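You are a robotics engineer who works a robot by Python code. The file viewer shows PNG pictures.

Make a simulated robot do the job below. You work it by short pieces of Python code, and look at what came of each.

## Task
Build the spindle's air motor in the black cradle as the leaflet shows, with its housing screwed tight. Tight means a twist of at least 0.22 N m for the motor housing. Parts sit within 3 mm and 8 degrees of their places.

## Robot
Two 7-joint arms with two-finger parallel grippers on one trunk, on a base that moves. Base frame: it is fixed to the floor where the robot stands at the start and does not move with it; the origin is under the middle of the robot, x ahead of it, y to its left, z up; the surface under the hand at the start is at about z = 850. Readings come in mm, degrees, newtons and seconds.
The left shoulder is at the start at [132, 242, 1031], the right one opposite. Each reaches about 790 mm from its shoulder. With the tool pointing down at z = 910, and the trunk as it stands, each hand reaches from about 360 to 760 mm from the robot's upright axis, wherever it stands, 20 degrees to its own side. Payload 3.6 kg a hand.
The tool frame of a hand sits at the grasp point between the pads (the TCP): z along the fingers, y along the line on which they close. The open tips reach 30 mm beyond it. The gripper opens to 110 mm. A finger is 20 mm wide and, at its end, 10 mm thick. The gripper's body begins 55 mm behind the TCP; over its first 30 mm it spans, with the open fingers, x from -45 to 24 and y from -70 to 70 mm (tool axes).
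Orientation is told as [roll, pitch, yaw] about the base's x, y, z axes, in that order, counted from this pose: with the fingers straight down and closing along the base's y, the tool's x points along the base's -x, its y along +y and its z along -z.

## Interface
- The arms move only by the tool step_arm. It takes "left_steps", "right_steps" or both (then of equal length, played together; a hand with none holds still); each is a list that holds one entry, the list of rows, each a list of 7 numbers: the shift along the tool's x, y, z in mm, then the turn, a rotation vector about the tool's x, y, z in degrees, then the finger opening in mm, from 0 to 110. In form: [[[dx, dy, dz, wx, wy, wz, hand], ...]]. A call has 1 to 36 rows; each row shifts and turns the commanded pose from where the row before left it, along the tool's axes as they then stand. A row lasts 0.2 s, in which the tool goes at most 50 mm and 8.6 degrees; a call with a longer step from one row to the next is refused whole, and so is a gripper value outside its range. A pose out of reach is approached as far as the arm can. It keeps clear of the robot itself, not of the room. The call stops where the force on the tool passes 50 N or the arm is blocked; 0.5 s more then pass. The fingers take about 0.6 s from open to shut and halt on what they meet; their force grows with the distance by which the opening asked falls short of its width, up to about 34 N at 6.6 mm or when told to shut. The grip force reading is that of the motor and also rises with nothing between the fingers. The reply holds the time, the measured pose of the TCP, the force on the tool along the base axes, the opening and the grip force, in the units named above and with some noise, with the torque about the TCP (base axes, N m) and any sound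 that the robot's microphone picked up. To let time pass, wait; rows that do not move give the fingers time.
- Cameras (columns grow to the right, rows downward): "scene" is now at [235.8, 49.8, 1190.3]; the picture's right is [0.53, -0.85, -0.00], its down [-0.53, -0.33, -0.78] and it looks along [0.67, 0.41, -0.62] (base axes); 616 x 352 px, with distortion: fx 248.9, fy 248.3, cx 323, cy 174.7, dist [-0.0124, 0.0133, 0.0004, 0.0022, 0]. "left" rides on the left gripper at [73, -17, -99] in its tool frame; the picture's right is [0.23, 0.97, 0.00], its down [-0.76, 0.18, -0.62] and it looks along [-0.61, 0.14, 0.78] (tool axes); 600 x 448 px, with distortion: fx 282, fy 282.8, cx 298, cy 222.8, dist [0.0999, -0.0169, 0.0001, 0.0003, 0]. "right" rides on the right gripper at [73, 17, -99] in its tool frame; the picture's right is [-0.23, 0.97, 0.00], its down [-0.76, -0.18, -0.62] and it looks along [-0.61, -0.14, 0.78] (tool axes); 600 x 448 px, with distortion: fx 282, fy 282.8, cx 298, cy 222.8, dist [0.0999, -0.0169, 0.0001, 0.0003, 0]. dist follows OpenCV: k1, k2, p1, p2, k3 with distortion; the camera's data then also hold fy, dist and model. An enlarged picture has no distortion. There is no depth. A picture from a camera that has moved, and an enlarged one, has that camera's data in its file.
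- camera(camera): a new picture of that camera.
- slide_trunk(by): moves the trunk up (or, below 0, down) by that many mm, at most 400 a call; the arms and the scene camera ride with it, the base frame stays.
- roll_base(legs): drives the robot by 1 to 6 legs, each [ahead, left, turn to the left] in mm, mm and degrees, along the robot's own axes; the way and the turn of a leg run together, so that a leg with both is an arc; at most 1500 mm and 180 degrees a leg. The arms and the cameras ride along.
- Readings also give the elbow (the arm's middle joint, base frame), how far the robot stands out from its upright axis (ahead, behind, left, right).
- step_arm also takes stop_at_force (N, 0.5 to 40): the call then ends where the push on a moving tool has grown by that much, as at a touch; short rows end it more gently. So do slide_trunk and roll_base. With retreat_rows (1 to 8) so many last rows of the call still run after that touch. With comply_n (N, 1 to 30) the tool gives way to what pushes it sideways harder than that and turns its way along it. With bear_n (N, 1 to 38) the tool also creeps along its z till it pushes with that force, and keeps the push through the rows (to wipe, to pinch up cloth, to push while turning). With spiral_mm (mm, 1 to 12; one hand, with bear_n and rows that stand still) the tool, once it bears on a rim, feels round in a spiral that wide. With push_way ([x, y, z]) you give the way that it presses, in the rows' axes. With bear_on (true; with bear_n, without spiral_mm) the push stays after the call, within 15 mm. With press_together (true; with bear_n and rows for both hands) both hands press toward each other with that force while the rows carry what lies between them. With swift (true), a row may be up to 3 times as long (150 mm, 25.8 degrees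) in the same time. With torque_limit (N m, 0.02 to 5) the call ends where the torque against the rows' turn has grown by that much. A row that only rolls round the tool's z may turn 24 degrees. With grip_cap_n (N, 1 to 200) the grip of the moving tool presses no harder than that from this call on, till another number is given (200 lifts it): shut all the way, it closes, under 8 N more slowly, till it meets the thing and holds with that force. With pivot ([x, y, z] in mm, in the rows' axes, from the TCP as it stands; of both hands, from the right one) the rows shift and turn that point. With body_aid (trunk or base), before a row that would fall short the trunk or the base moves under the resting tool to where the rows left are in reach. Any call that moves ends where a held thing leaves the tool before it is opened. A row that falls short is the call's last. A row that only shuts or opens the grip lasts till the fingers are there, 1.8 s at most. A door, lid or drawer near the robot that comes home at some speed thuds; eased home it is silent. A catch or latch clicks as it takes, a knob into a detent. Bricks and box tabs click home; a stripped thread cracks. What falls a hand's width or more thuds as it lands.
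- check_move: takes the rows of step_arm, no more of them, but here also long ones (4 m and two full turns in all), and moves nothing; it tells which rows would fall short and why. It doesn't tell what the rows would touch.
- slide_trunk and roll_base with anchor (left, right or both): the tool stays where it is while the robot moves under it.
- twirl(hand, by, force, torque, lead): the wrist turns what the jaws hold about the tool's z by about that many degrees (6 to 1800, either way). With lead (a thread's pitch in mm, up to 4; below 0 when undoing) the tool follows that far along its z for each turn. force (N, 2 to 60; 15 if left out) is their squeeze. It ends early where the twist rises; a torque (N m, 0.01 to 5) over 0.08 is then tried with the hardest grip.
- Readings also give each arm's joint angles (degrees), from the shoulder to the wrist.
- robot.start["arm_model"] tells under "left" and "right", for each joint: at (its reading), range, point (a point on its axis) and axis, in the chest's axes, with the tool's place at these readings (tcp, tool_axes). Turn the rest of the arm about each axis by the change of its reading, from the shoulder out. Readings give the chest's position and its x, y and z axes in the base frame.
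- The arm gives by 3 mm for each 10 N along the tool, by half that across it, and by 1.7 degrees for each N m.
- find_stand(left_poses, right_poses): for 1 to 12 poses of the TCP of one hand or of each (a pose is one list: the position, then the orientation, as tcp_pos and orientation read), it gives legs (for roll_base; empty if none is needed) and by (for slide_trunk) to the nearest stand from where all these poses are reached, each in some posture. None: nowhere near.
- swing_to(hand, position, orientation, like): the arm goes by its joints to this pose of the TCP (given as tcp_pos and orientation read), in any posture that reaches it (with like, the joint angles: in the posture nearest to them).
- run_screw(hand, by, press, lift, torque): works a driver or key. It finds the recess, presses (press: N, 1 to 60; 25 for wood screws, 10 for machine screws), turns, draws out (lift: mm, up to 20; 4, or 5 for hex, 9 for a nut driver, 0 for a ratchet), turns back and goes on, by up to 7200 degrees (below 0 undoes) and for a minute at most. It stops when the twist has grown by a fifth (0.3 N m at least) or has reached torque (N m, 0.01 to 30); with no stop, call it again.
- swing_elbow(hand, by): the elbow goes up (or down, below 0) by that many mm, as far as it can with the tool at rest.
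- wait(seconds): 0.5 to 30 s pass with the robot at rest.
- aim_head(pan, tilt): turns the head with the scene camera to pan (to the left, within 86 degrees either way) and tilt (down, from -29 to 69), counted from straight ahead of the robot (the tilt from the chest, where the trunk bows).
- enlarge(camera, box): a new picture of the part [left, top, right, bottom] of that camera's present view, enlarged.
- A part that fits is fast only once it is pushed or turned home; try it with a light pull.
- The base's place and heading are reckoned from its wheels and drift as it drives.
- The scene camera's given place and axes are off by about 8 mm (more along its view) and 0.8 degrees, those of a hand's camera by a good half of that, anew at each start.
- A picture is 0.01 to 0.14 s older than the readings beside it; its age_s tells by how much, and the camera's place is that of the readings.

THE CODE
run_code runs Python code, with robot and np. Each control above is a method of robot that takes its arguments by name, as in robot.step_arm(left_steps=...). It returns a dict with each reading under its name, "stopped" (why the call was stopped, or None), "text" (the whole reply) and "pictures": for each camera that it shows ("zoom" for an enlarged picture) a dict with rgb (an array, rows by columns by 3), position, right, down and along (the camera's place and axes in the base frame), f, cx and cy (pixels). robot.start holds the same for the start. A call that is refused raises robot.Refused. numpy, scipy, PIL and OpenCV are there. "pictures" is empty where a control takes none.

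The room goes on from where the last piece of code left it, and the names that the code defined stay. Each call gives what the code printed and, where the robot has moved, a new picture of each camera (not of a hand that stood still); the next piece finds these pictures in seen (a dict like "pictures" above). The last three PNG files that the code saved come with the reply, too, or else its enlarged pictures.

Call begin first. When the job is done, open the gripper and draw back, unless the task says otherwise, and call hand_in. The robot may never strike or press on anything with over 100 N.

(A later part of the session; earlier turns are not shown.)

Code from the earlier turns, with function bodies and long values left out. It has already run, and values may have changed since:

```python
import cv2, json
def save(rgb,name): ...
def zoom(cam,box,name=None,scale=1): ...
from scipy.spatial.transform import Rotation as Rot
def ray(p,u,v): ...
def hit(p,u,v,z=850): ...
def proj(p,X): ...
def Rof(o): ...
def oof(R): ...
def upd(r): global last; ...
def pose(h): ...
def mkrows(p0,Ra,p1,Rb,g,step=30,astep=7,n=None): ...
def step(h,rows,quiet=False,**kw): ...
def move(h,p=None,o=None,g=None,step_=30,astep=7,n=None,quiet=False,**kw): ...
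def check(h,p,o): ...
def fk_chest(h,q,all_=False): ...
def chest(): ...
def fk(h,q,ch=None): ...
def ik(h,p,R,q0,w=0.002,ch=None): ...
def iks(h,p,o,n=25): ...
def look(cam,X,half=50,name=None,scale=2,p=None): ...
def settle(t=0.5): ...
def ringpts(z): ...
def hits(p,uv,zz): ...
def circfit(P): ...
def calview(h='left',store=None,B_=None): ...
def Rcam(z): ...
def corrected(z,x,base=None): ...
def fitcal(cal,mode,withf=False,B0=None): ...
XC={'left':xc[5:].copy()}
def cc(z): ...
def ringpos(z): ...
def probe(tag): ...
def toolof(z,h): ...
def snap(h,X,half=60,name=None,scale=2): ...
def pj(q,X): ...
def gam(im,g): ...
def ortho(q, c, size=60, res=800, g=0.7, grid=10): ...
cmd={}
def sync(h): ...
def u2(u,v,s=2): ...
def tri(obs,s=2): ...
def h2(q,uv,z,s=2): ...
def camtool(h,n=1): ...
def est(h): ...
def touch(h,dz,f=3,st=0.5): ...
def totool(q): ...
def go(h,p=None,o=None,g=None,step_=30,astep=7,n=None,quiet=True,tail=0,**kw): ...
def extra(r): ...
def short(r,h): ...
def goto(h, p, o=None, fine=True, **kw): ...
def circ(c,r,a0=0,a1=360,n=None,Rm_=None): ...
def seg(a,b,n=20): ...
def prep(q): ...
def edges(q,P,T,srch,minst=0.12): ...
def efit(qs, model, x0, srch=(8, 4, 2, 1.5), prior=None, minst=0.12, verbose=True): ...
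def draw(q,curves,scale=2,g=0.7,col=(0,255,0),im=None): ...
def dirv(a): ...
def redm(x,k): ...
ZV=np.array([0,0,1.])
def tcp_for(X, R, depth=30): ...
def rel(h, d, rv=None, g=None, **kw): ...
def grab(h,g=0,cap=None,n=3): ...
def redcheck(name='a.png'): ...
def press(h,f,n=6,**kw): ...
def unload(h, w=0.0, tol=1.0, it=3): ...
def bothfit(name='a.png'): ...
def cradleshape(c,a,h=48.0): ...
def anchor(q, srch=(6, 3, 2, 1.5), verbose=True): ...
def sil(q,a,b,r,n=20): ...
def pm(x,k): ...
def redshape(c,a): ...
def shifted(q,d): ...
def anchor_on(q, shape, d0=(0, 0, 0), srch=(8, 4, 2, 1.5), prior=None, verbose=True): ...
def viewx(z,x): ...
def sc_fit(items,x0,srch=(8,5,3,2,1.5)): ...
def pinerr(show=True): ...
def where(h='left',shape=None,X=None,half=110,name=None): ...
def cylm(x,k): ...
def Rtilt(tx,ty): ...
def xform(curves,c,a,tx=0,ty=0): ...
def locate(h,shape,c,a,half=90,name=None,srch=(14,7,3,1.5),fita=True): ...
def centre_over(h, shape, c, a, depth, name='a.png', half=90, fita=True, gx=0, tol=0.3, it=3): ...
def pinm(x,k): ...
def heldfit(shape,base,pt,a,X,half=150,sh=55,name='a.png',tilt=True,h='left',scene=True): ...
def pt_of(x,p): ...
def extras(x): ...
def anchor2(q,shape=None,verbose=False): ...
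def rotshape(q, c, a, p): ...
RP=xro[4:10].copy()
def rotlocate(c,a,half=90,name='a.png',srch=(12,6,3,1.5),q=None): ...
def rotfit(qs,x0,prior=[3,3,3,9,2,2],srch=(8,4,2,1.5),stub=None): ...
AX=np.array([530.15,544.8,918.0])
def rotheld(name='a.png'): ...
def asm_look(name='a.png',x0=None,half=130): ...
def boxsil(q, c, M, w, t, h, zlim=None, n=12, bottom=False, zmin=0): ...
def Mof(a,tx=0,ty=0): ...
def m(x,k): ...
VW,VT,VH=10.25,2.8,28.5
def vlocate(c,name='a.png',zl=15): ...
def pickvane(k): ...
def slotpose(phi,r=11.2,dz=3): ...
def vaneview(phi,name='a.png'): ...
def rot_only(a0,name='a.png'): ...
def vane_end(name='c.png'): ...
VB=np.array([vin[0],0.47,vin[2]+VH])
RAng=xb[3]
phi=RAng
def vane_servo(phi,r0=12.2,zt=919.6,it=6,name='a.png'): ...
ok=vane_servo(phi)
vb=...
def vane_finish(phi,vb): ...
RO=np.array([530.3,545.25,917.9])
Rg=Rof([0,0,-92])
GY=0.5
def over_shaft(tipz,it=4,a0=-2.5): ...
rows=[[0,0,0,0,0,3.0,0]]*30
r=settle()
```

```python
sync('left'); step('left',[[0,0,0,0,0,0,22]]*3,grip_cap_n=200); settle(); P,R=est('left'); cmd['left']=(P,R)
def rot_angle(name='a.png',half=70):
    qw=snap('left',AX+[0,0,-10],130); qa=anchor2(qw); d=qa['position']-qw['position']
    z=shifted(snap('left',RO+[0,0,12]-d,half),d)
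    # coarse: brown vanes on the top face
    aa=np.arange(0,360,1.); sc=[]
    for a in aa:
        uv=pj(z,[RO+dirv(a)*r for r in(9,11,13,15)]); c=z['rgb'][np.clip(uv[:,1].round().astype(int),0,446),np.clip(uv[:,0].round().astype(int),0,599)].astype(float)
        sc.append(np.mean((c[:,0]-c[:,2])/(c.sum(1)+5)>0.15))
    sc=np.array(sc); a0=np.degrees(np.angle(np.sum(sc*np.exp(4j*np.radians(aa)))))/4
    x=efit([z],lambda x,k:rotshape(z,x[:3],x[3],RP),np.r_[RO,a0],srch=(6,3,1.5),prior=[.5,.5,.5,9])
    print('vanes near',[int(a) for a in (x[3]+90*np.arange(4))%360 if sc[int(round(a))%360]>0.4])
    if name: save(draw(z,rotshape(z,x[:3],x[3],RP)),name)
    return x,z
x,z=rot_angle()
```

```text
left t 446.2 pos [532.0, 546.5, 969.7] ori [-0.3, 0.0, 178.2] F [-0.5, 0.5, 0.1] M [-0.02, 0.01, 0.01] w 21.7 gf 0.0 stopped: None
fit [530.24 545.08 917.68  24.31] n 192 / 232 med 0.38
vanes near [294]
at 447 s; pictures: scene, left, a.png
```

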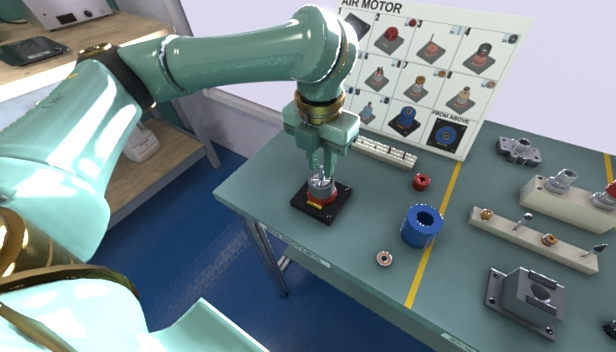

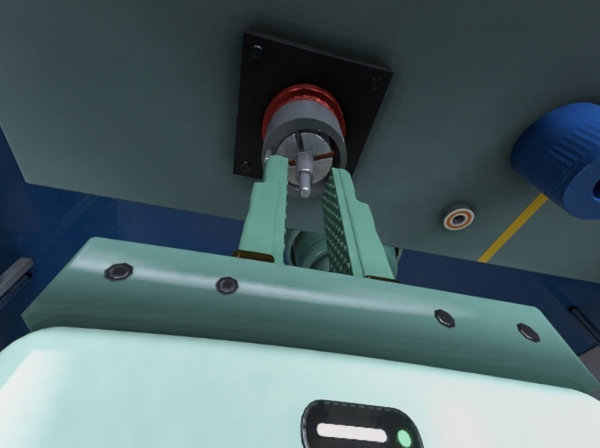

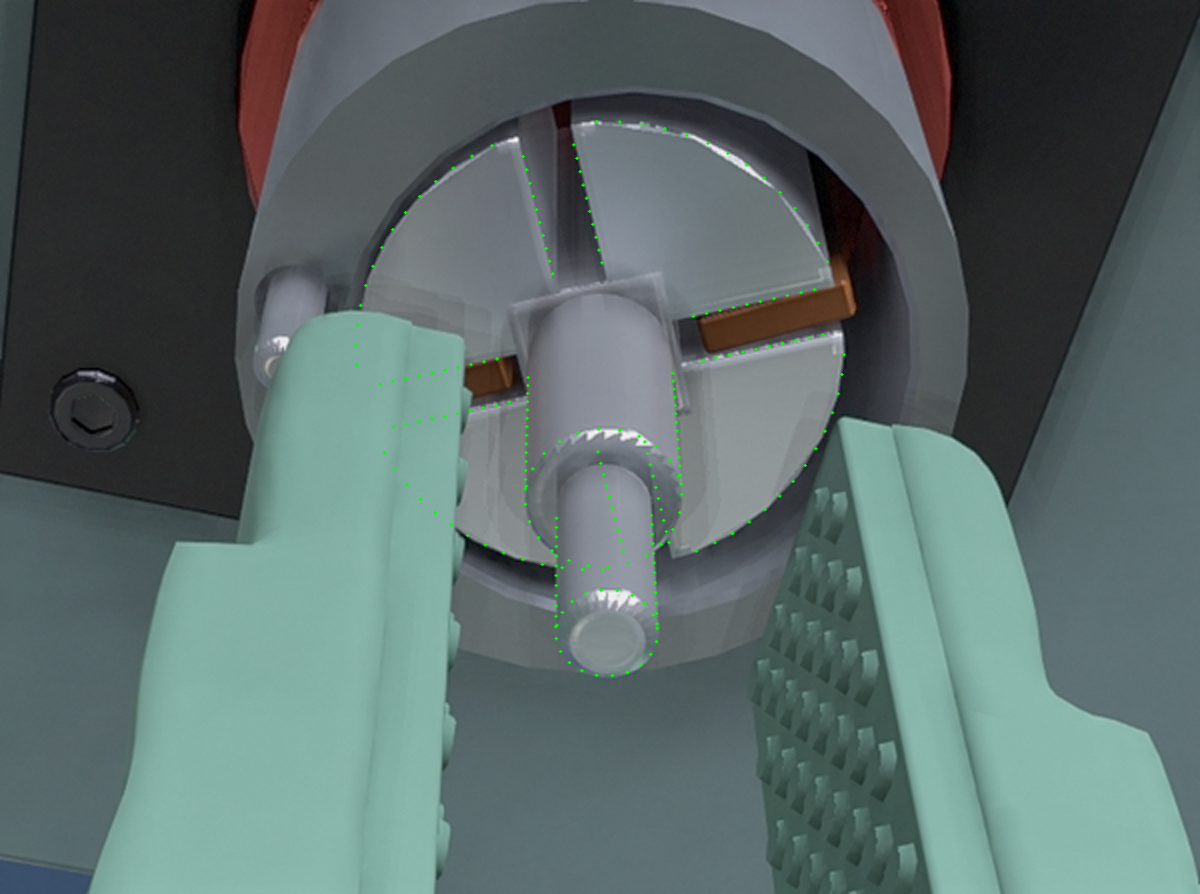

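```python
def turn_rotor(by,yaw0):
    Rg=Rof([0,0,yaw0]); p,Rc=cmd['left']
    go('left',p+Rc@[0,GY,0]-Rg@[0,GY,0],Rg,astep=5); settle()
    x=over_shaft(941.5,it=3,a0=RAng)
    step('left',[[0,0,0,0,0,0,12]]*2,quiet=True)
    grab('left',0,cap=200); r=settle(); print(r['left_mean force'])
    rel('left',[0,0,0.25*(r['left_mean force'][2]+0.5)])
    n=int(np.ceil(abs(by)/3)); r=step('left',[[0,0,0,0,0,-by/n,0]]*n,pivot=[0,GY,0],torque_limit=0.15); r=settle(); print(r['left_mean force'],r['left_moment'])
    step('left',[[0,0,0,0,0,0,22]]*3,quiet=True); settle(); cmd['left']=est('left')
    return rot_angle()
RAng=x[3]
x,z=turn_rotor(-27,-155)
```

```text
fit [530.63 545.15 918.07  24.07] n 203 / 232 med 0.33
 e [-1.04  0.64  0.55]
fit [530.59 545.18 918.11  23.92] n 205 / 232 med 0.35
 e [-0.06 -0.57  0.61]
fit [530.66 545.21 918.16  23.89] n 206 / 232 med 0.33
 e [-0.17  0.04 -0.49]
left t 453.0 pos [530.6, 545.1, 971.8] ori [0.0, -0.1, -155.2] F [-0.6, 0.8, -0.1] M [-0.02, 0.05, -0.01] w 5.3 gf 33.5 stopped: None
[-0.77, -0.18, -0.32]
left t 455.9 pos [530.5, 545.3, 971.8] ori [0.1, 0.0, 177.9] F [-0.5, 0.0, 0.1] M [0.01, 0.02, 0.02] w 5.3 gf 33.6 stopped: None
[-0.48, -0.13, -0.33] [-0.01, 0.03, 0.01]
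fit [530.47 544.82 917.79  -3.02] n 209 / 232 med 0.33
vanes near [86, 266]
at 458 s; pictures: scene, a.png
```

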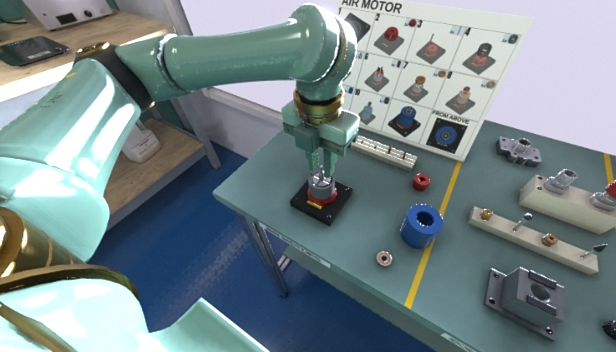

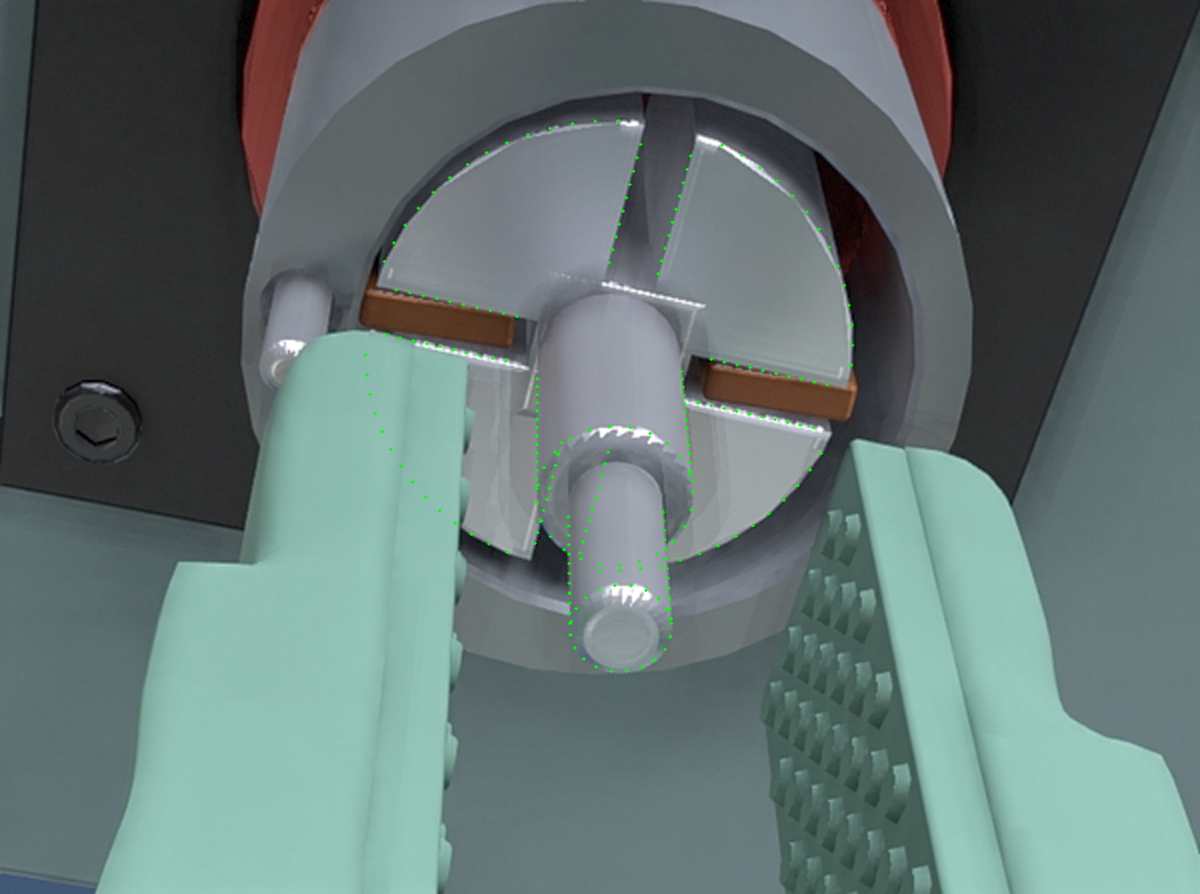

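```python
RO=np.array([530.4,544.95,917.85]); RAng=x[3]
rel('left',[0,0,35],step_=6)
go('left',[600,510,1010],[0,0,-92],step_=15,g=16); go('left',[690,470,980],[0,0,-1.8],step_=20)
vin=pickvane('C'); print(vin)
P,R=est('left'); s_=snap('scene',P+R@[-5,0,42],50); save(s_['rgb'],'c.png')
VB=np.array([vin[0],0.47,vin[2]+VH]); phi=RAng
rel('left',[0,0,80],step_=20)
go('left',[600,530,1025],[0,0,-92],step_=15)
p,Rp=slotpose(phi,14,50); go('left',p,Rp,step_=15)
p,Rp=slotpose(phi,12.8,4); goto('left',p,Rp,step_=5,stop_at_force=4)
z,vb=vaneview(phi,'a.png')
```

```text
fit [717.94 468.23  -1.63  -0.76   0.15] n 42 / 42 med 0.09
 rel [-5.82 -0.17 33.39] [-0.03  0.14 -1.33]
fit [717.34 467.78  -1.96  -0.68  -0.13] n 42 / 42 med 0.12
 rel [-6.09  1.61 22.1 ] [ 0.03  0.15 -1.51]
fit [719.74 468.23  -1.94  -0.64  -0.14] n 42 / 42 med 0.11
 rel [-5.79  0.79 22.45] [ 0.01  0.06 -1.36]
left t 473.8 pos [712.9, 468.5, 905.6] ori [0.0, 0.1, -1.4] F [0.8, -0.6, 0.6] M [0.0, -0.01, 0.03] w 1.5 gf 34.5 stopped: None
[0.07, -0.04, 0.83]
left t 478.5 pos [713.7, 469.8, 943.3] ori [0.0, 0.1, -1.4] F [0.6, -0.6, 0.0] M [-0.05, 0.0, -0.01] w 1.5 gf 33.8 stopped: None
[-5.78508641  0.79152227 22.45392185]
vane end [543.36 543.98 921.31] r 12.99 t -0.29 yaw 360.28 [ -0.14  -0.17 177.26]
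at 490 s; pictures: scene, left, c.png, a.png
```

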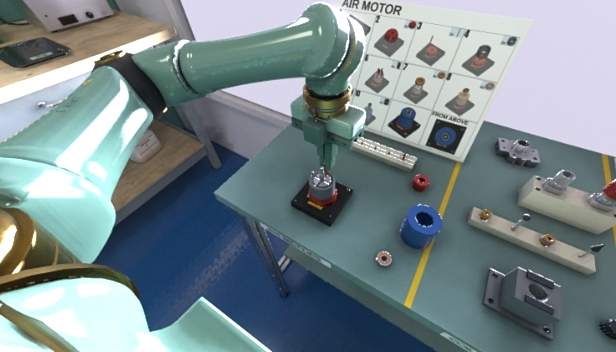

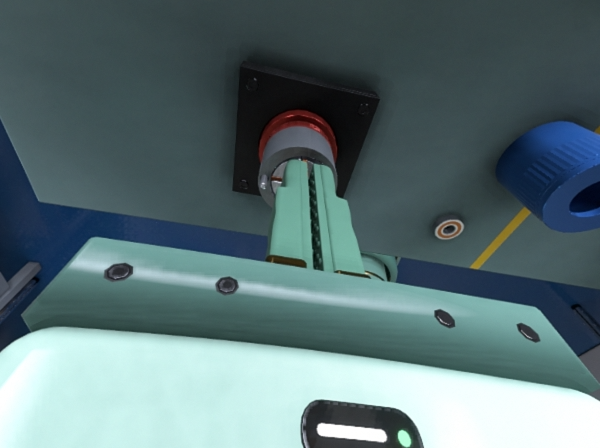

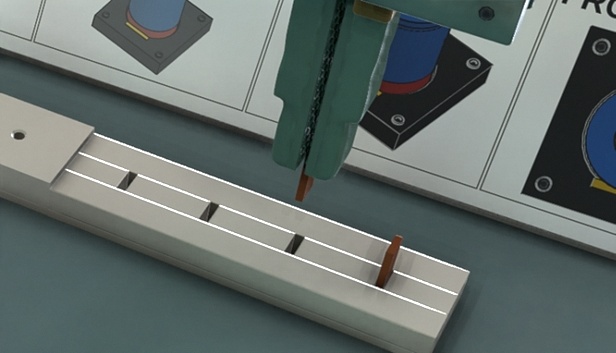

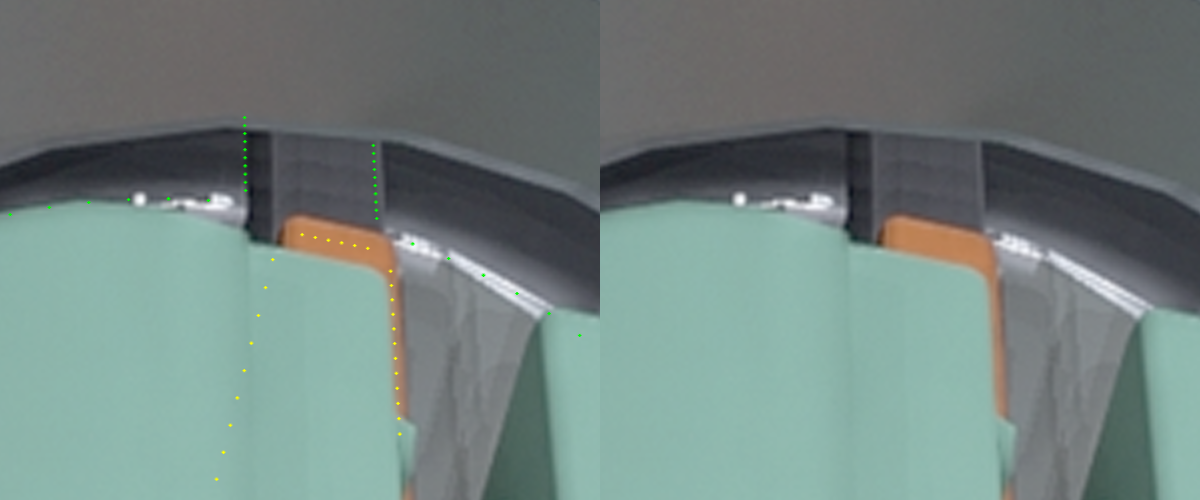

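```python
VB[0]+=0.45
def vane_in(phi):
    ok=vane_servo(phi,r0=12.0)
    if not ok: print('servo did not settle'); return False
    r=touch('left',9,3,0.4)
    if r['stopped']: return False
    r=settle(); print(r['left_mean force'],r['left_moment'])
    z,vb=vaneview(phi,'b.png')
    return vane_finish(phi,vb)
if vane_in(phi): x,z=rot_angle('c.png',60)
```

```text
vane end [543.81 543.96 921.3 ] r 13.44 t -0.29 yaw 360.28 [ -0.14  -0.17 177.26]
vane end [542.93 545.26 921.24] r 12.5 t 0.97 yaw 360.31 [ -0.19  -0.17 177.29]
vane end [543.1  543.86 921.79] r 12.74 t -0.42 yaw 360.35 [ -0.13  -0.19 177.33]
vane end [542.78 544.39 920.83] r 12.39 t 0.09 yaw 360.28 [ -0.11  -0.16 177.26]
[0.17, 0.53, -0.44] [0.05, -0.03, -0.02]
vane end [541.94 543.59 911.6 ] r 11.59 t -0.75 yaw 360.31 [ -0.1   -0.13 177.29]
[0.67, 0.04, -0.26]
vane end [543.06 543.9  900.8 ] r 12.7 t -0.38 yaw 360.21 [ -0.08  -0.28 177.19]
left t 504.8 pos [549.5, 544.5, 951.8] ori [-0.1, -0.2, 177.2] F [-0.4, 0.5, -0.5] M [-0.02, -0.02, 0.01] w 7.5 gf 0.0 stopped: None
fit [530.87 544.84 917.8   -3.05] n 217 / 232 med 0.31
vanes near [356, 86, 266]
at 509 s; pictures: scene, left, a.png, b.png, c.png
```

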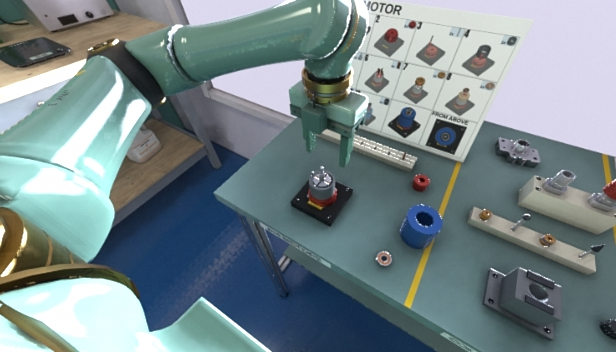

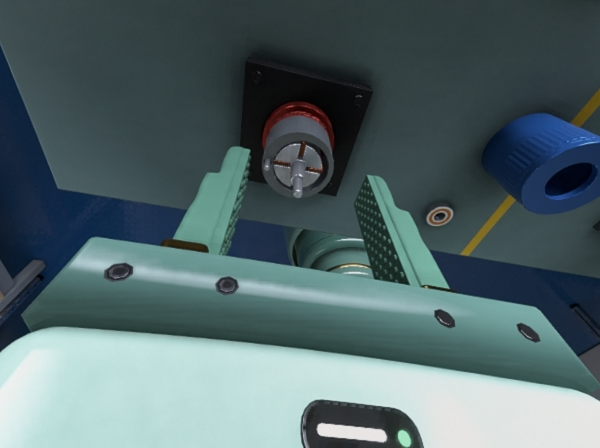

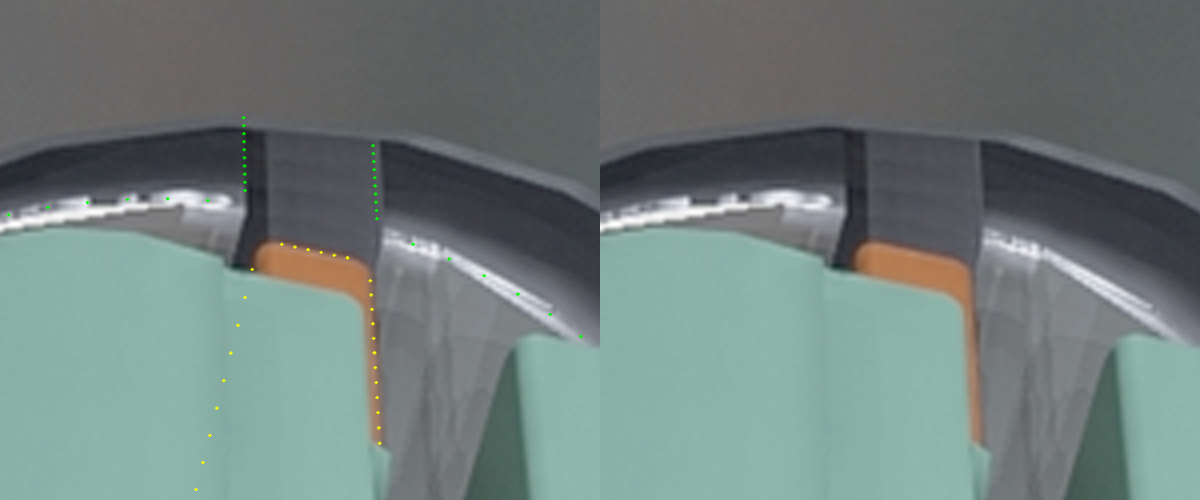

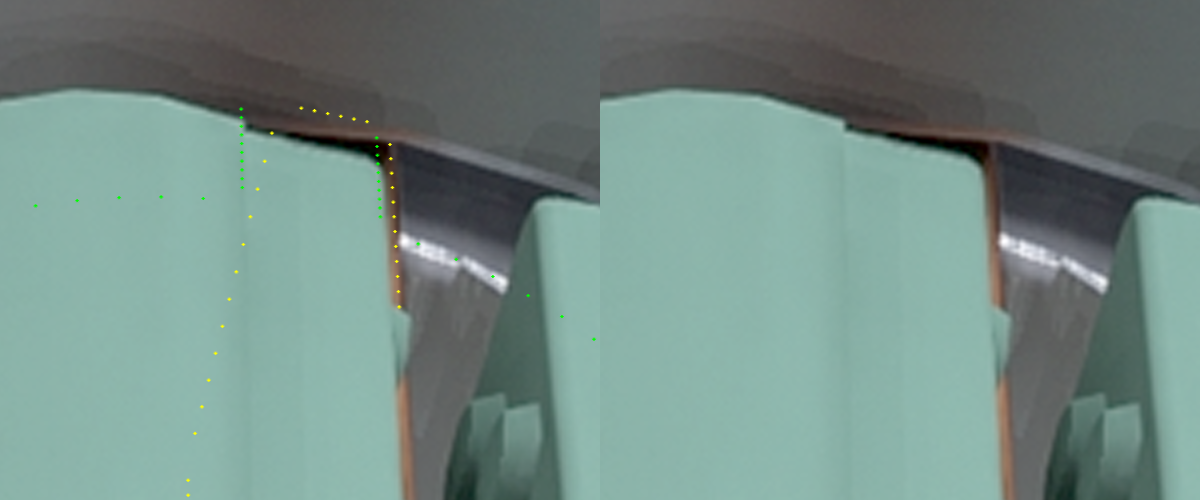

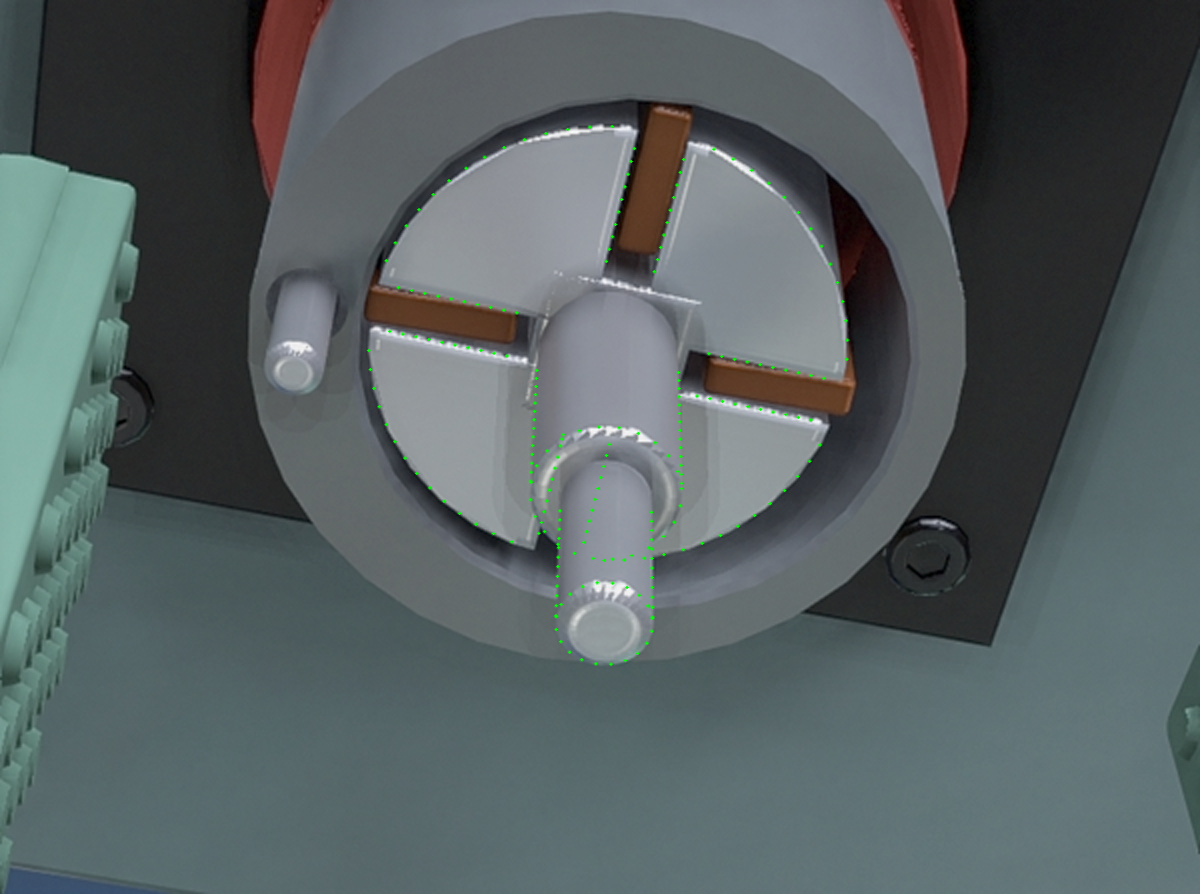

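```python
rel('left',[0,0,10]); go('left',[530,545,1005],[0,0,-92],step_=15); go('left',[514,546,1000],[0,0,-3],step_=15); settle()
x,z=rot_angle('b.png',60); RO=np.r_[x[:2],917.85]; RAng=x[3]
go('left',[600,490,1010],[0,0,-1.8],step_=15,g=16); go('left',[690,435,980],[0,0,-1.8],step_=20)
vin=pickvane('D'); print(vin)
P,R=est('left'); s_=snap('scene',P+R@[-5,0,42],50); save(s_['rgb'],'c.png')
VB=np.array([vin[0],0.47,vin[2]+VH]); phi=RAng+180
rel('left',[0,0,80],step_=20)
p,Rp=slotpose(phi,14,50); go('left',p,Rp,step_=15)
p,Rp=slotpose(phi,12.8,4); goto('left',p,Rp,step_=5,stop_at_force=4)
z,vb=vaneview(phi,'a.png')
```

```text
fit [531.41 545.24 917.52  -3.04] n 213 / 232 med 0.33
vanes near [86, 266]
fit [717.97 432.39  -1.89  -0.43   0.08] n 42 / 42 med 0.15
 rel [-6.05 -0.05 37.4 ] [ 0.3   0.06 -2.06]
fit [718.89 431.56  -2.02  -0.49  -0.38] n 42 / 42 med 0.15
 rel [-6.02  0.55 21.84] [ 0.23 -0.01 -1.93]
fit [716.96 433.12  -1.72  -0.67   0.27] n 42 / 42 med 0.12
 rel [-3.84 -0.08 19.96] [ 0.29 -0.02 -2.07]
fit [717.42 431.36  -1.81  -0.62   0.08] n 42 / 42 med 0.1
 rel [-5.38  0.07 20.26] [ 0.24 -0.03 -2.11]
left t 528.8 pos [712.3, 431.9, 904.9] ori [0.3, 0.1, -2.0] F [0.9, 0.2, 0.8] M [0.0, -0.03, 0.0] w 2.0 gf 33.5 stopped: None
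[-0.4, -0.07, 0.9]
left t 533.3 pos [711.3, 433.8, 941.3] ori [0.3, 0.1, -2.0] F [0.0, -0.3, 0.3] M [0.02, -0.03, 0.02] w 2.0 gf 34.0 stopped: None
[-5.37667332  0.06539046 20.2587452 ]
vane end [518.43 545.84 921.73] r 12.99 t 0.09 yaw -0.03 [-0.07 -0.48 -3.07]
at 542 s; pictures: scene, left, b.png, c.png, a.png
```

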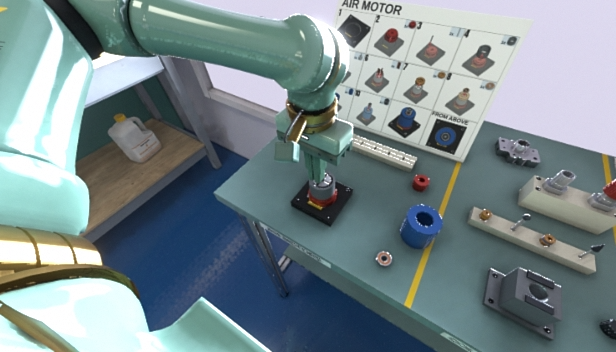

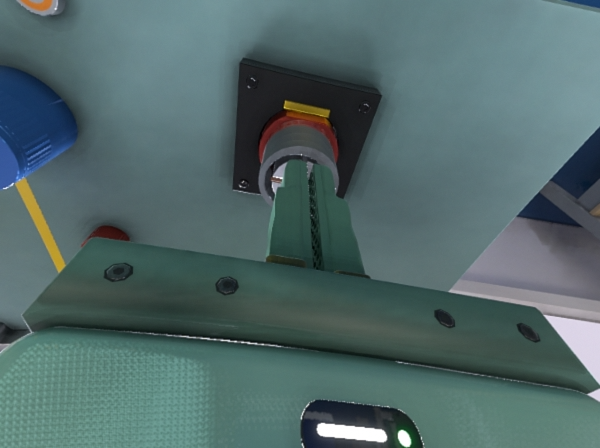

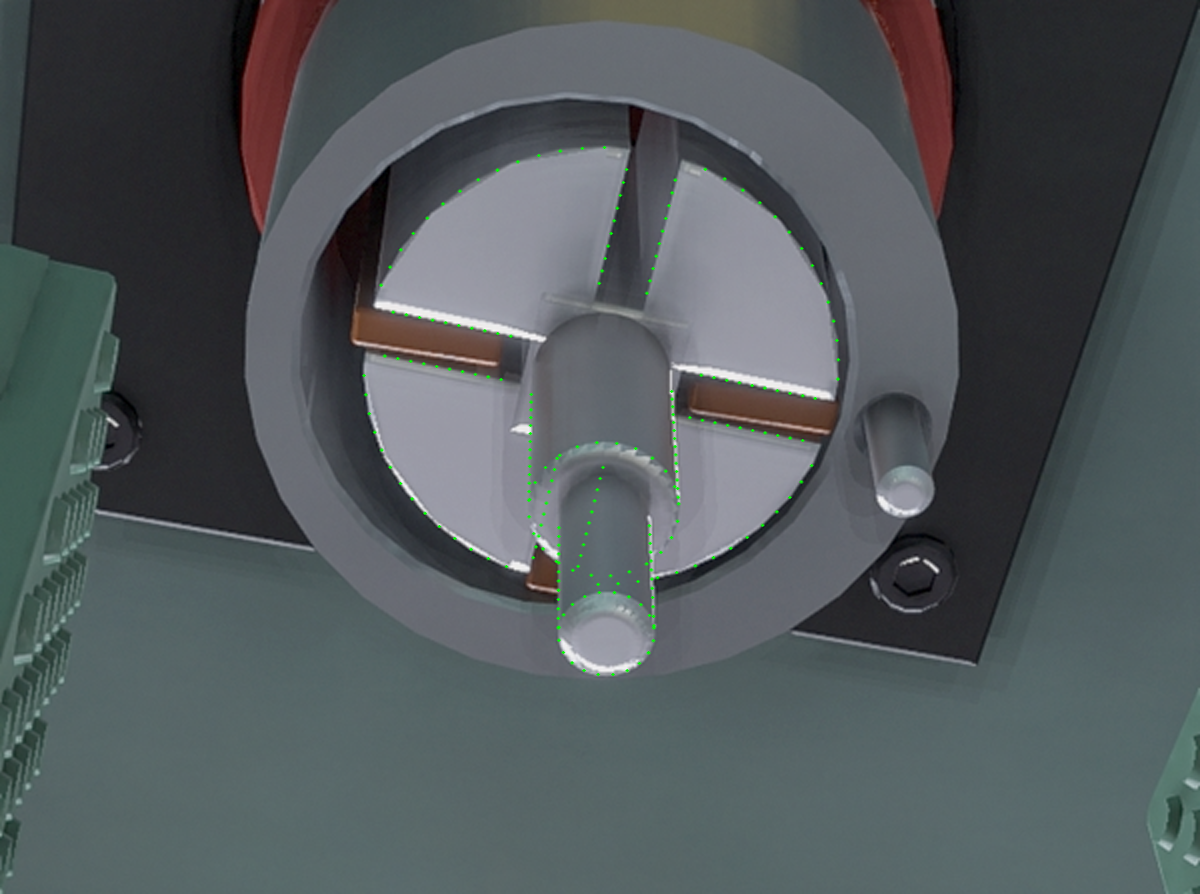

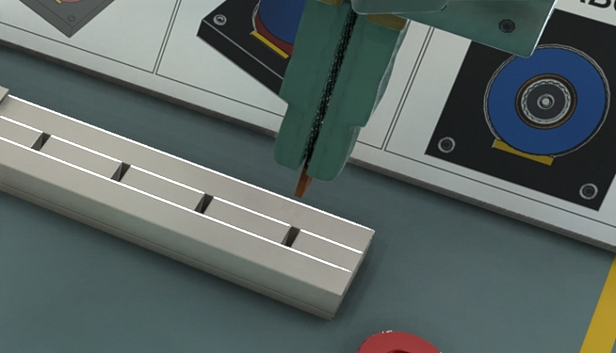

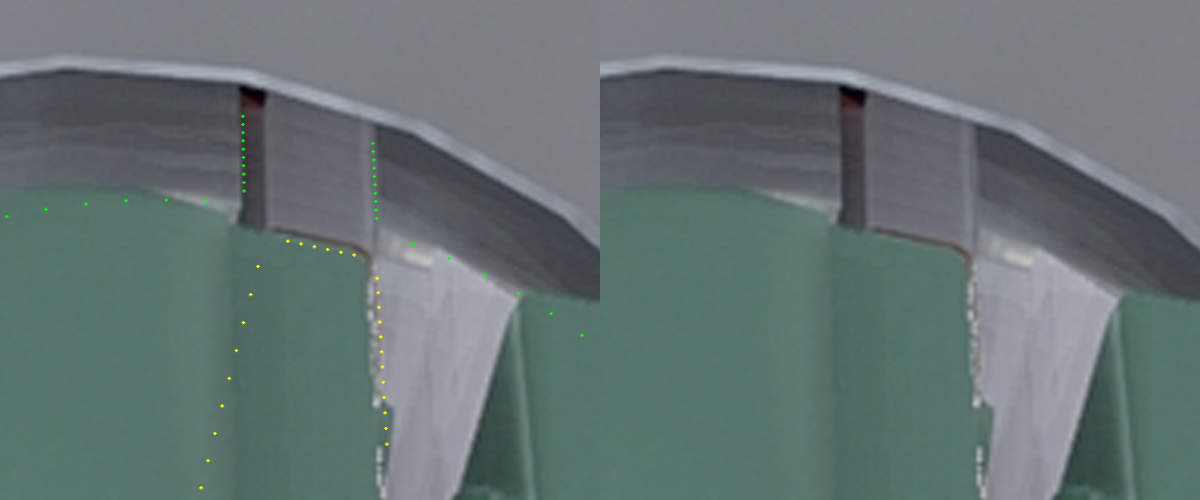

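```python
VB[0]+=0.3
if vane_in(phi): x,z=rot_angle('c.png',60)
```

```text
vane end [518.13 545.85 921.73] r 13.29 t 0.09 yaw -0.03 [-0.07 -0.48 -3.07]
vane end [518.61 545.83 921.23] r 12.81 t 0.09 yaw -0.04 [-0.06 -0.47 -3.07]
vane end [518.62 545.84 921.25] r 12.8 t 0.08 yaw -0.03 [-0.06 -0.47 -3.07]
vane end [520.36 545.5  921.76] r 11.05 t 0.33 yaw -0.08 [-0.11 -0.33 -3.12]
vane end [519.49 545.83 921.38] r 11.93 t 0.04 yaw 0.07 [-0.07 -0.39 -2.97]
[-0.63, 0.0, 0.11] [-0.02, 0.05, -0.02]
vane end [519.9  546.62 911.84] r 11.56 t -0.77 yaw 0.03 [-0.07 -0.29 -3.  ]
[-1.26, 0.41, 0.02]
vane end [519.91 546.52 901.65] r 11.54 t -0.68 yaw -0.02 [-0.   -0.33 -3.06]
left t 557.3 pos [515.3, 547.2, 950.3] ori [-0.1, -0.3, -3.1] F [0.3, -0.2, 0.3] M [0.04, -0.02, 0.0] w 7.5 gf 0.1 stopped: None
fit [531.42 545.54 917.74  -3.77] n 216 / 232 med 0.31
vanes near [86, 176, 266]
at 562 s; pictures: scene, left, a.png, b.png, c.png
```

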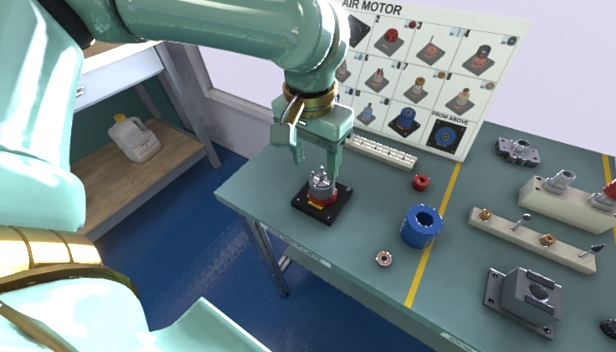

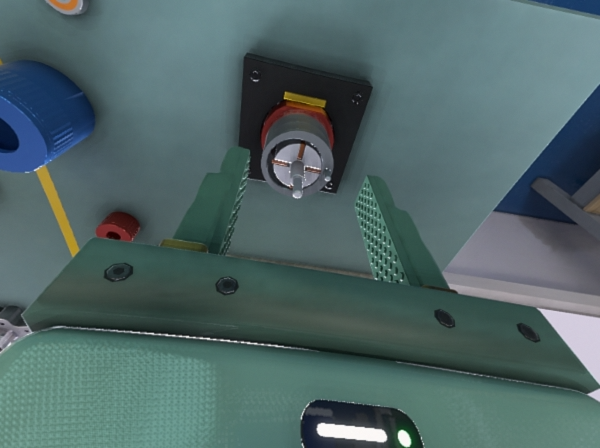

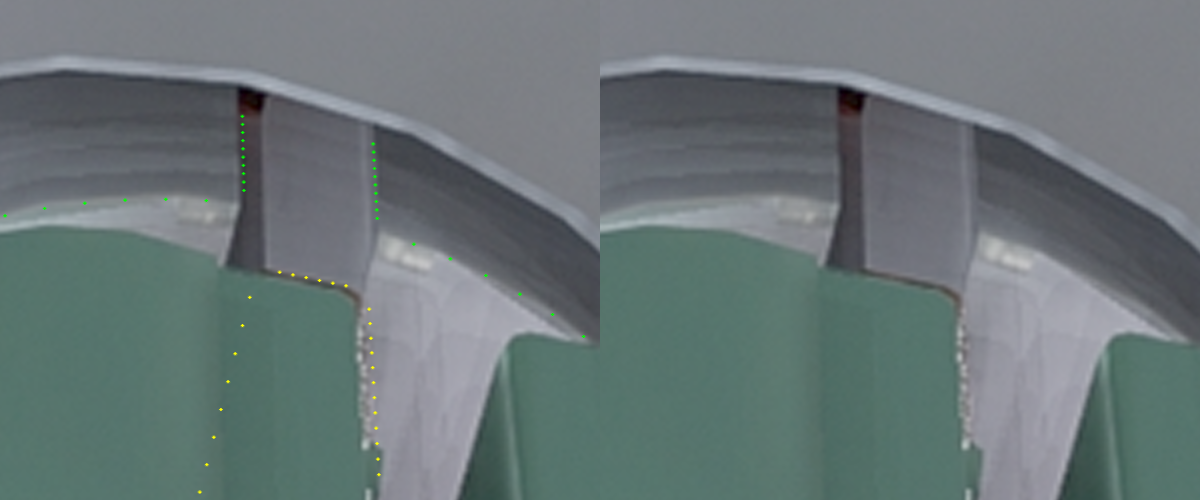

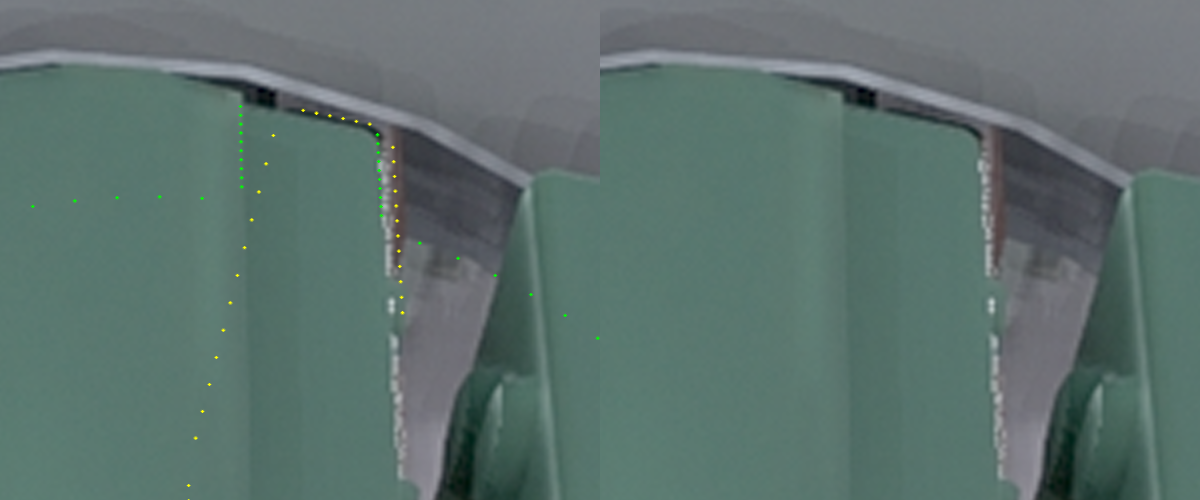

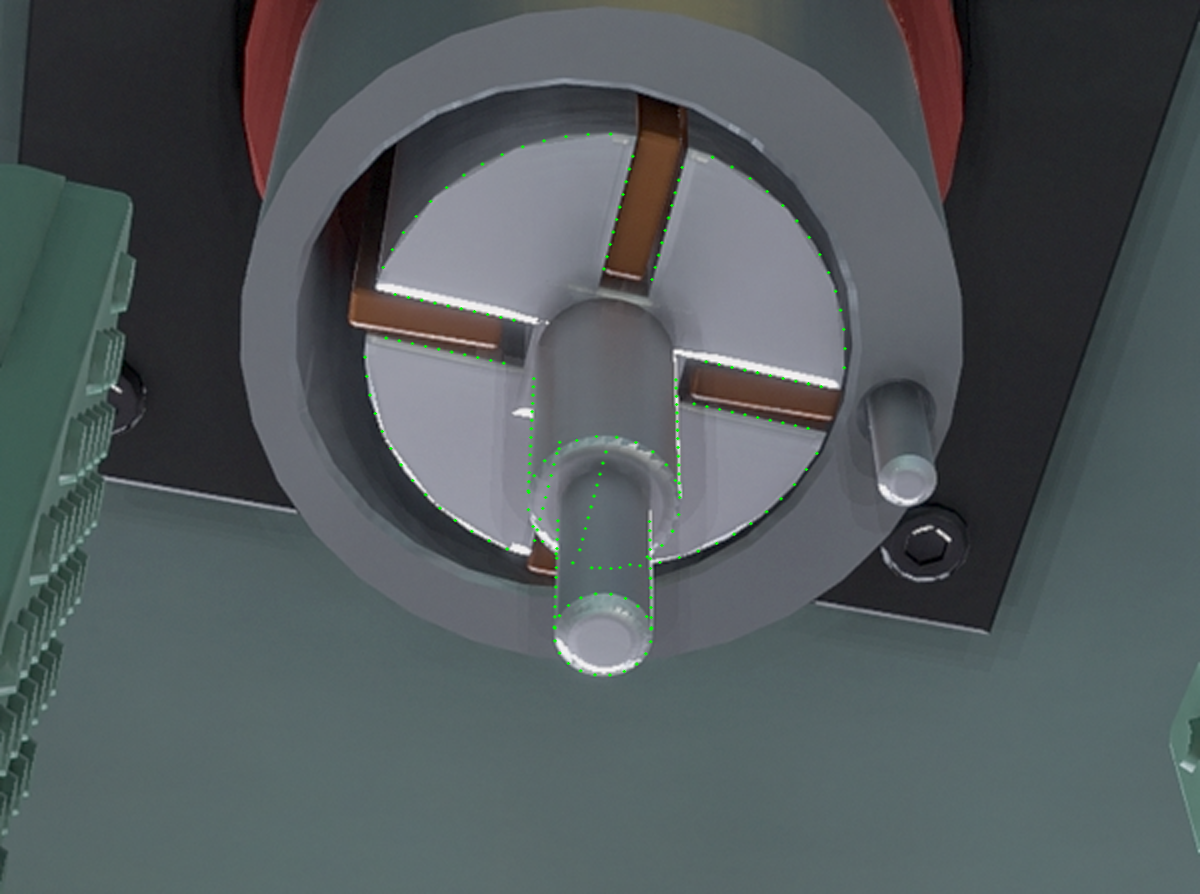

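```python
RO=np.array([531.1,545.25,917.8]); RAng=x[3]
ps=corrected(robot.camera(camera='scene')['pictures']['scene'],XC['scene'])
nl=Rot.from_euler('z',-1.85,degrees=True).apply([-np.cos(np.radians(20)),0,np.sin(np.radians(20))]); L0=np.array([789,617,862.6])
def onleaf(u,v): d=ray(ps,u,v); return ps['position']+d*((L0-ps['position'])@nl)/(d@nl)
C7=onleaf(421,82); print(C7,onleaf(468,90),onleaf(367,106),onleaf(404,118))
rel('left',[0,0,25])
print(check('left',[690,C7[1]+10,1040],[0,-30,0]))
go('left',[690,C7[1]+10,1040],[0,-30,0],g=110,step_=20); settle()
q=snap('left',C7,50,'a.png')
```

```text
[833.39596509 460.29495723 998.41256322] [ 832.85875649  363.12592679 1005.55594234] [806.82113341 570.73722627 915.64099871] [803.39361142 470.54799304 915.11532842]
every row is in reach
at 565 s; pictures: scene, left, a.png
```

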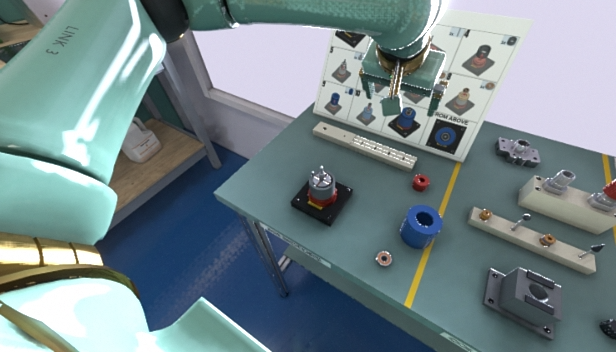

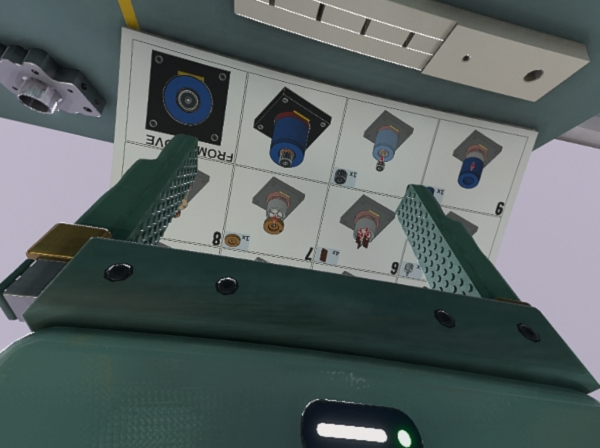

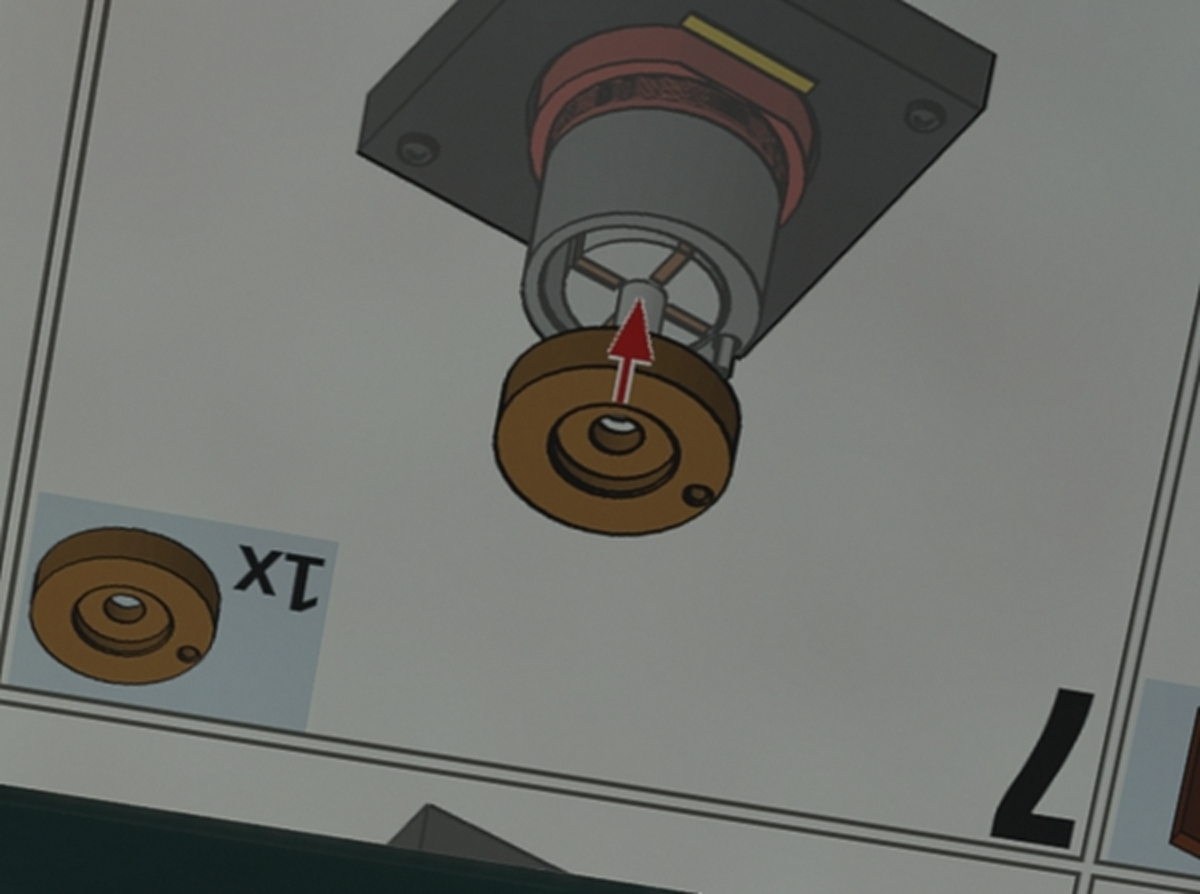

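```python
def zrot(box,name,g=0.7):
    z=zoom('left',box); save(cv2.resize(gam(z['rgb'],g)[::-1,::-1],None,fx=1.5,fy=1.5,interpolation=cv2.INTER_CUBIC),name)
zrot([245,90,345,175],'a.png'); zrot([325,110,425,190],'b.png'); zrot([140,55,240,140],'c.png')
```

```text
at 565 s; pictures: a.png, b.png, c.png
```

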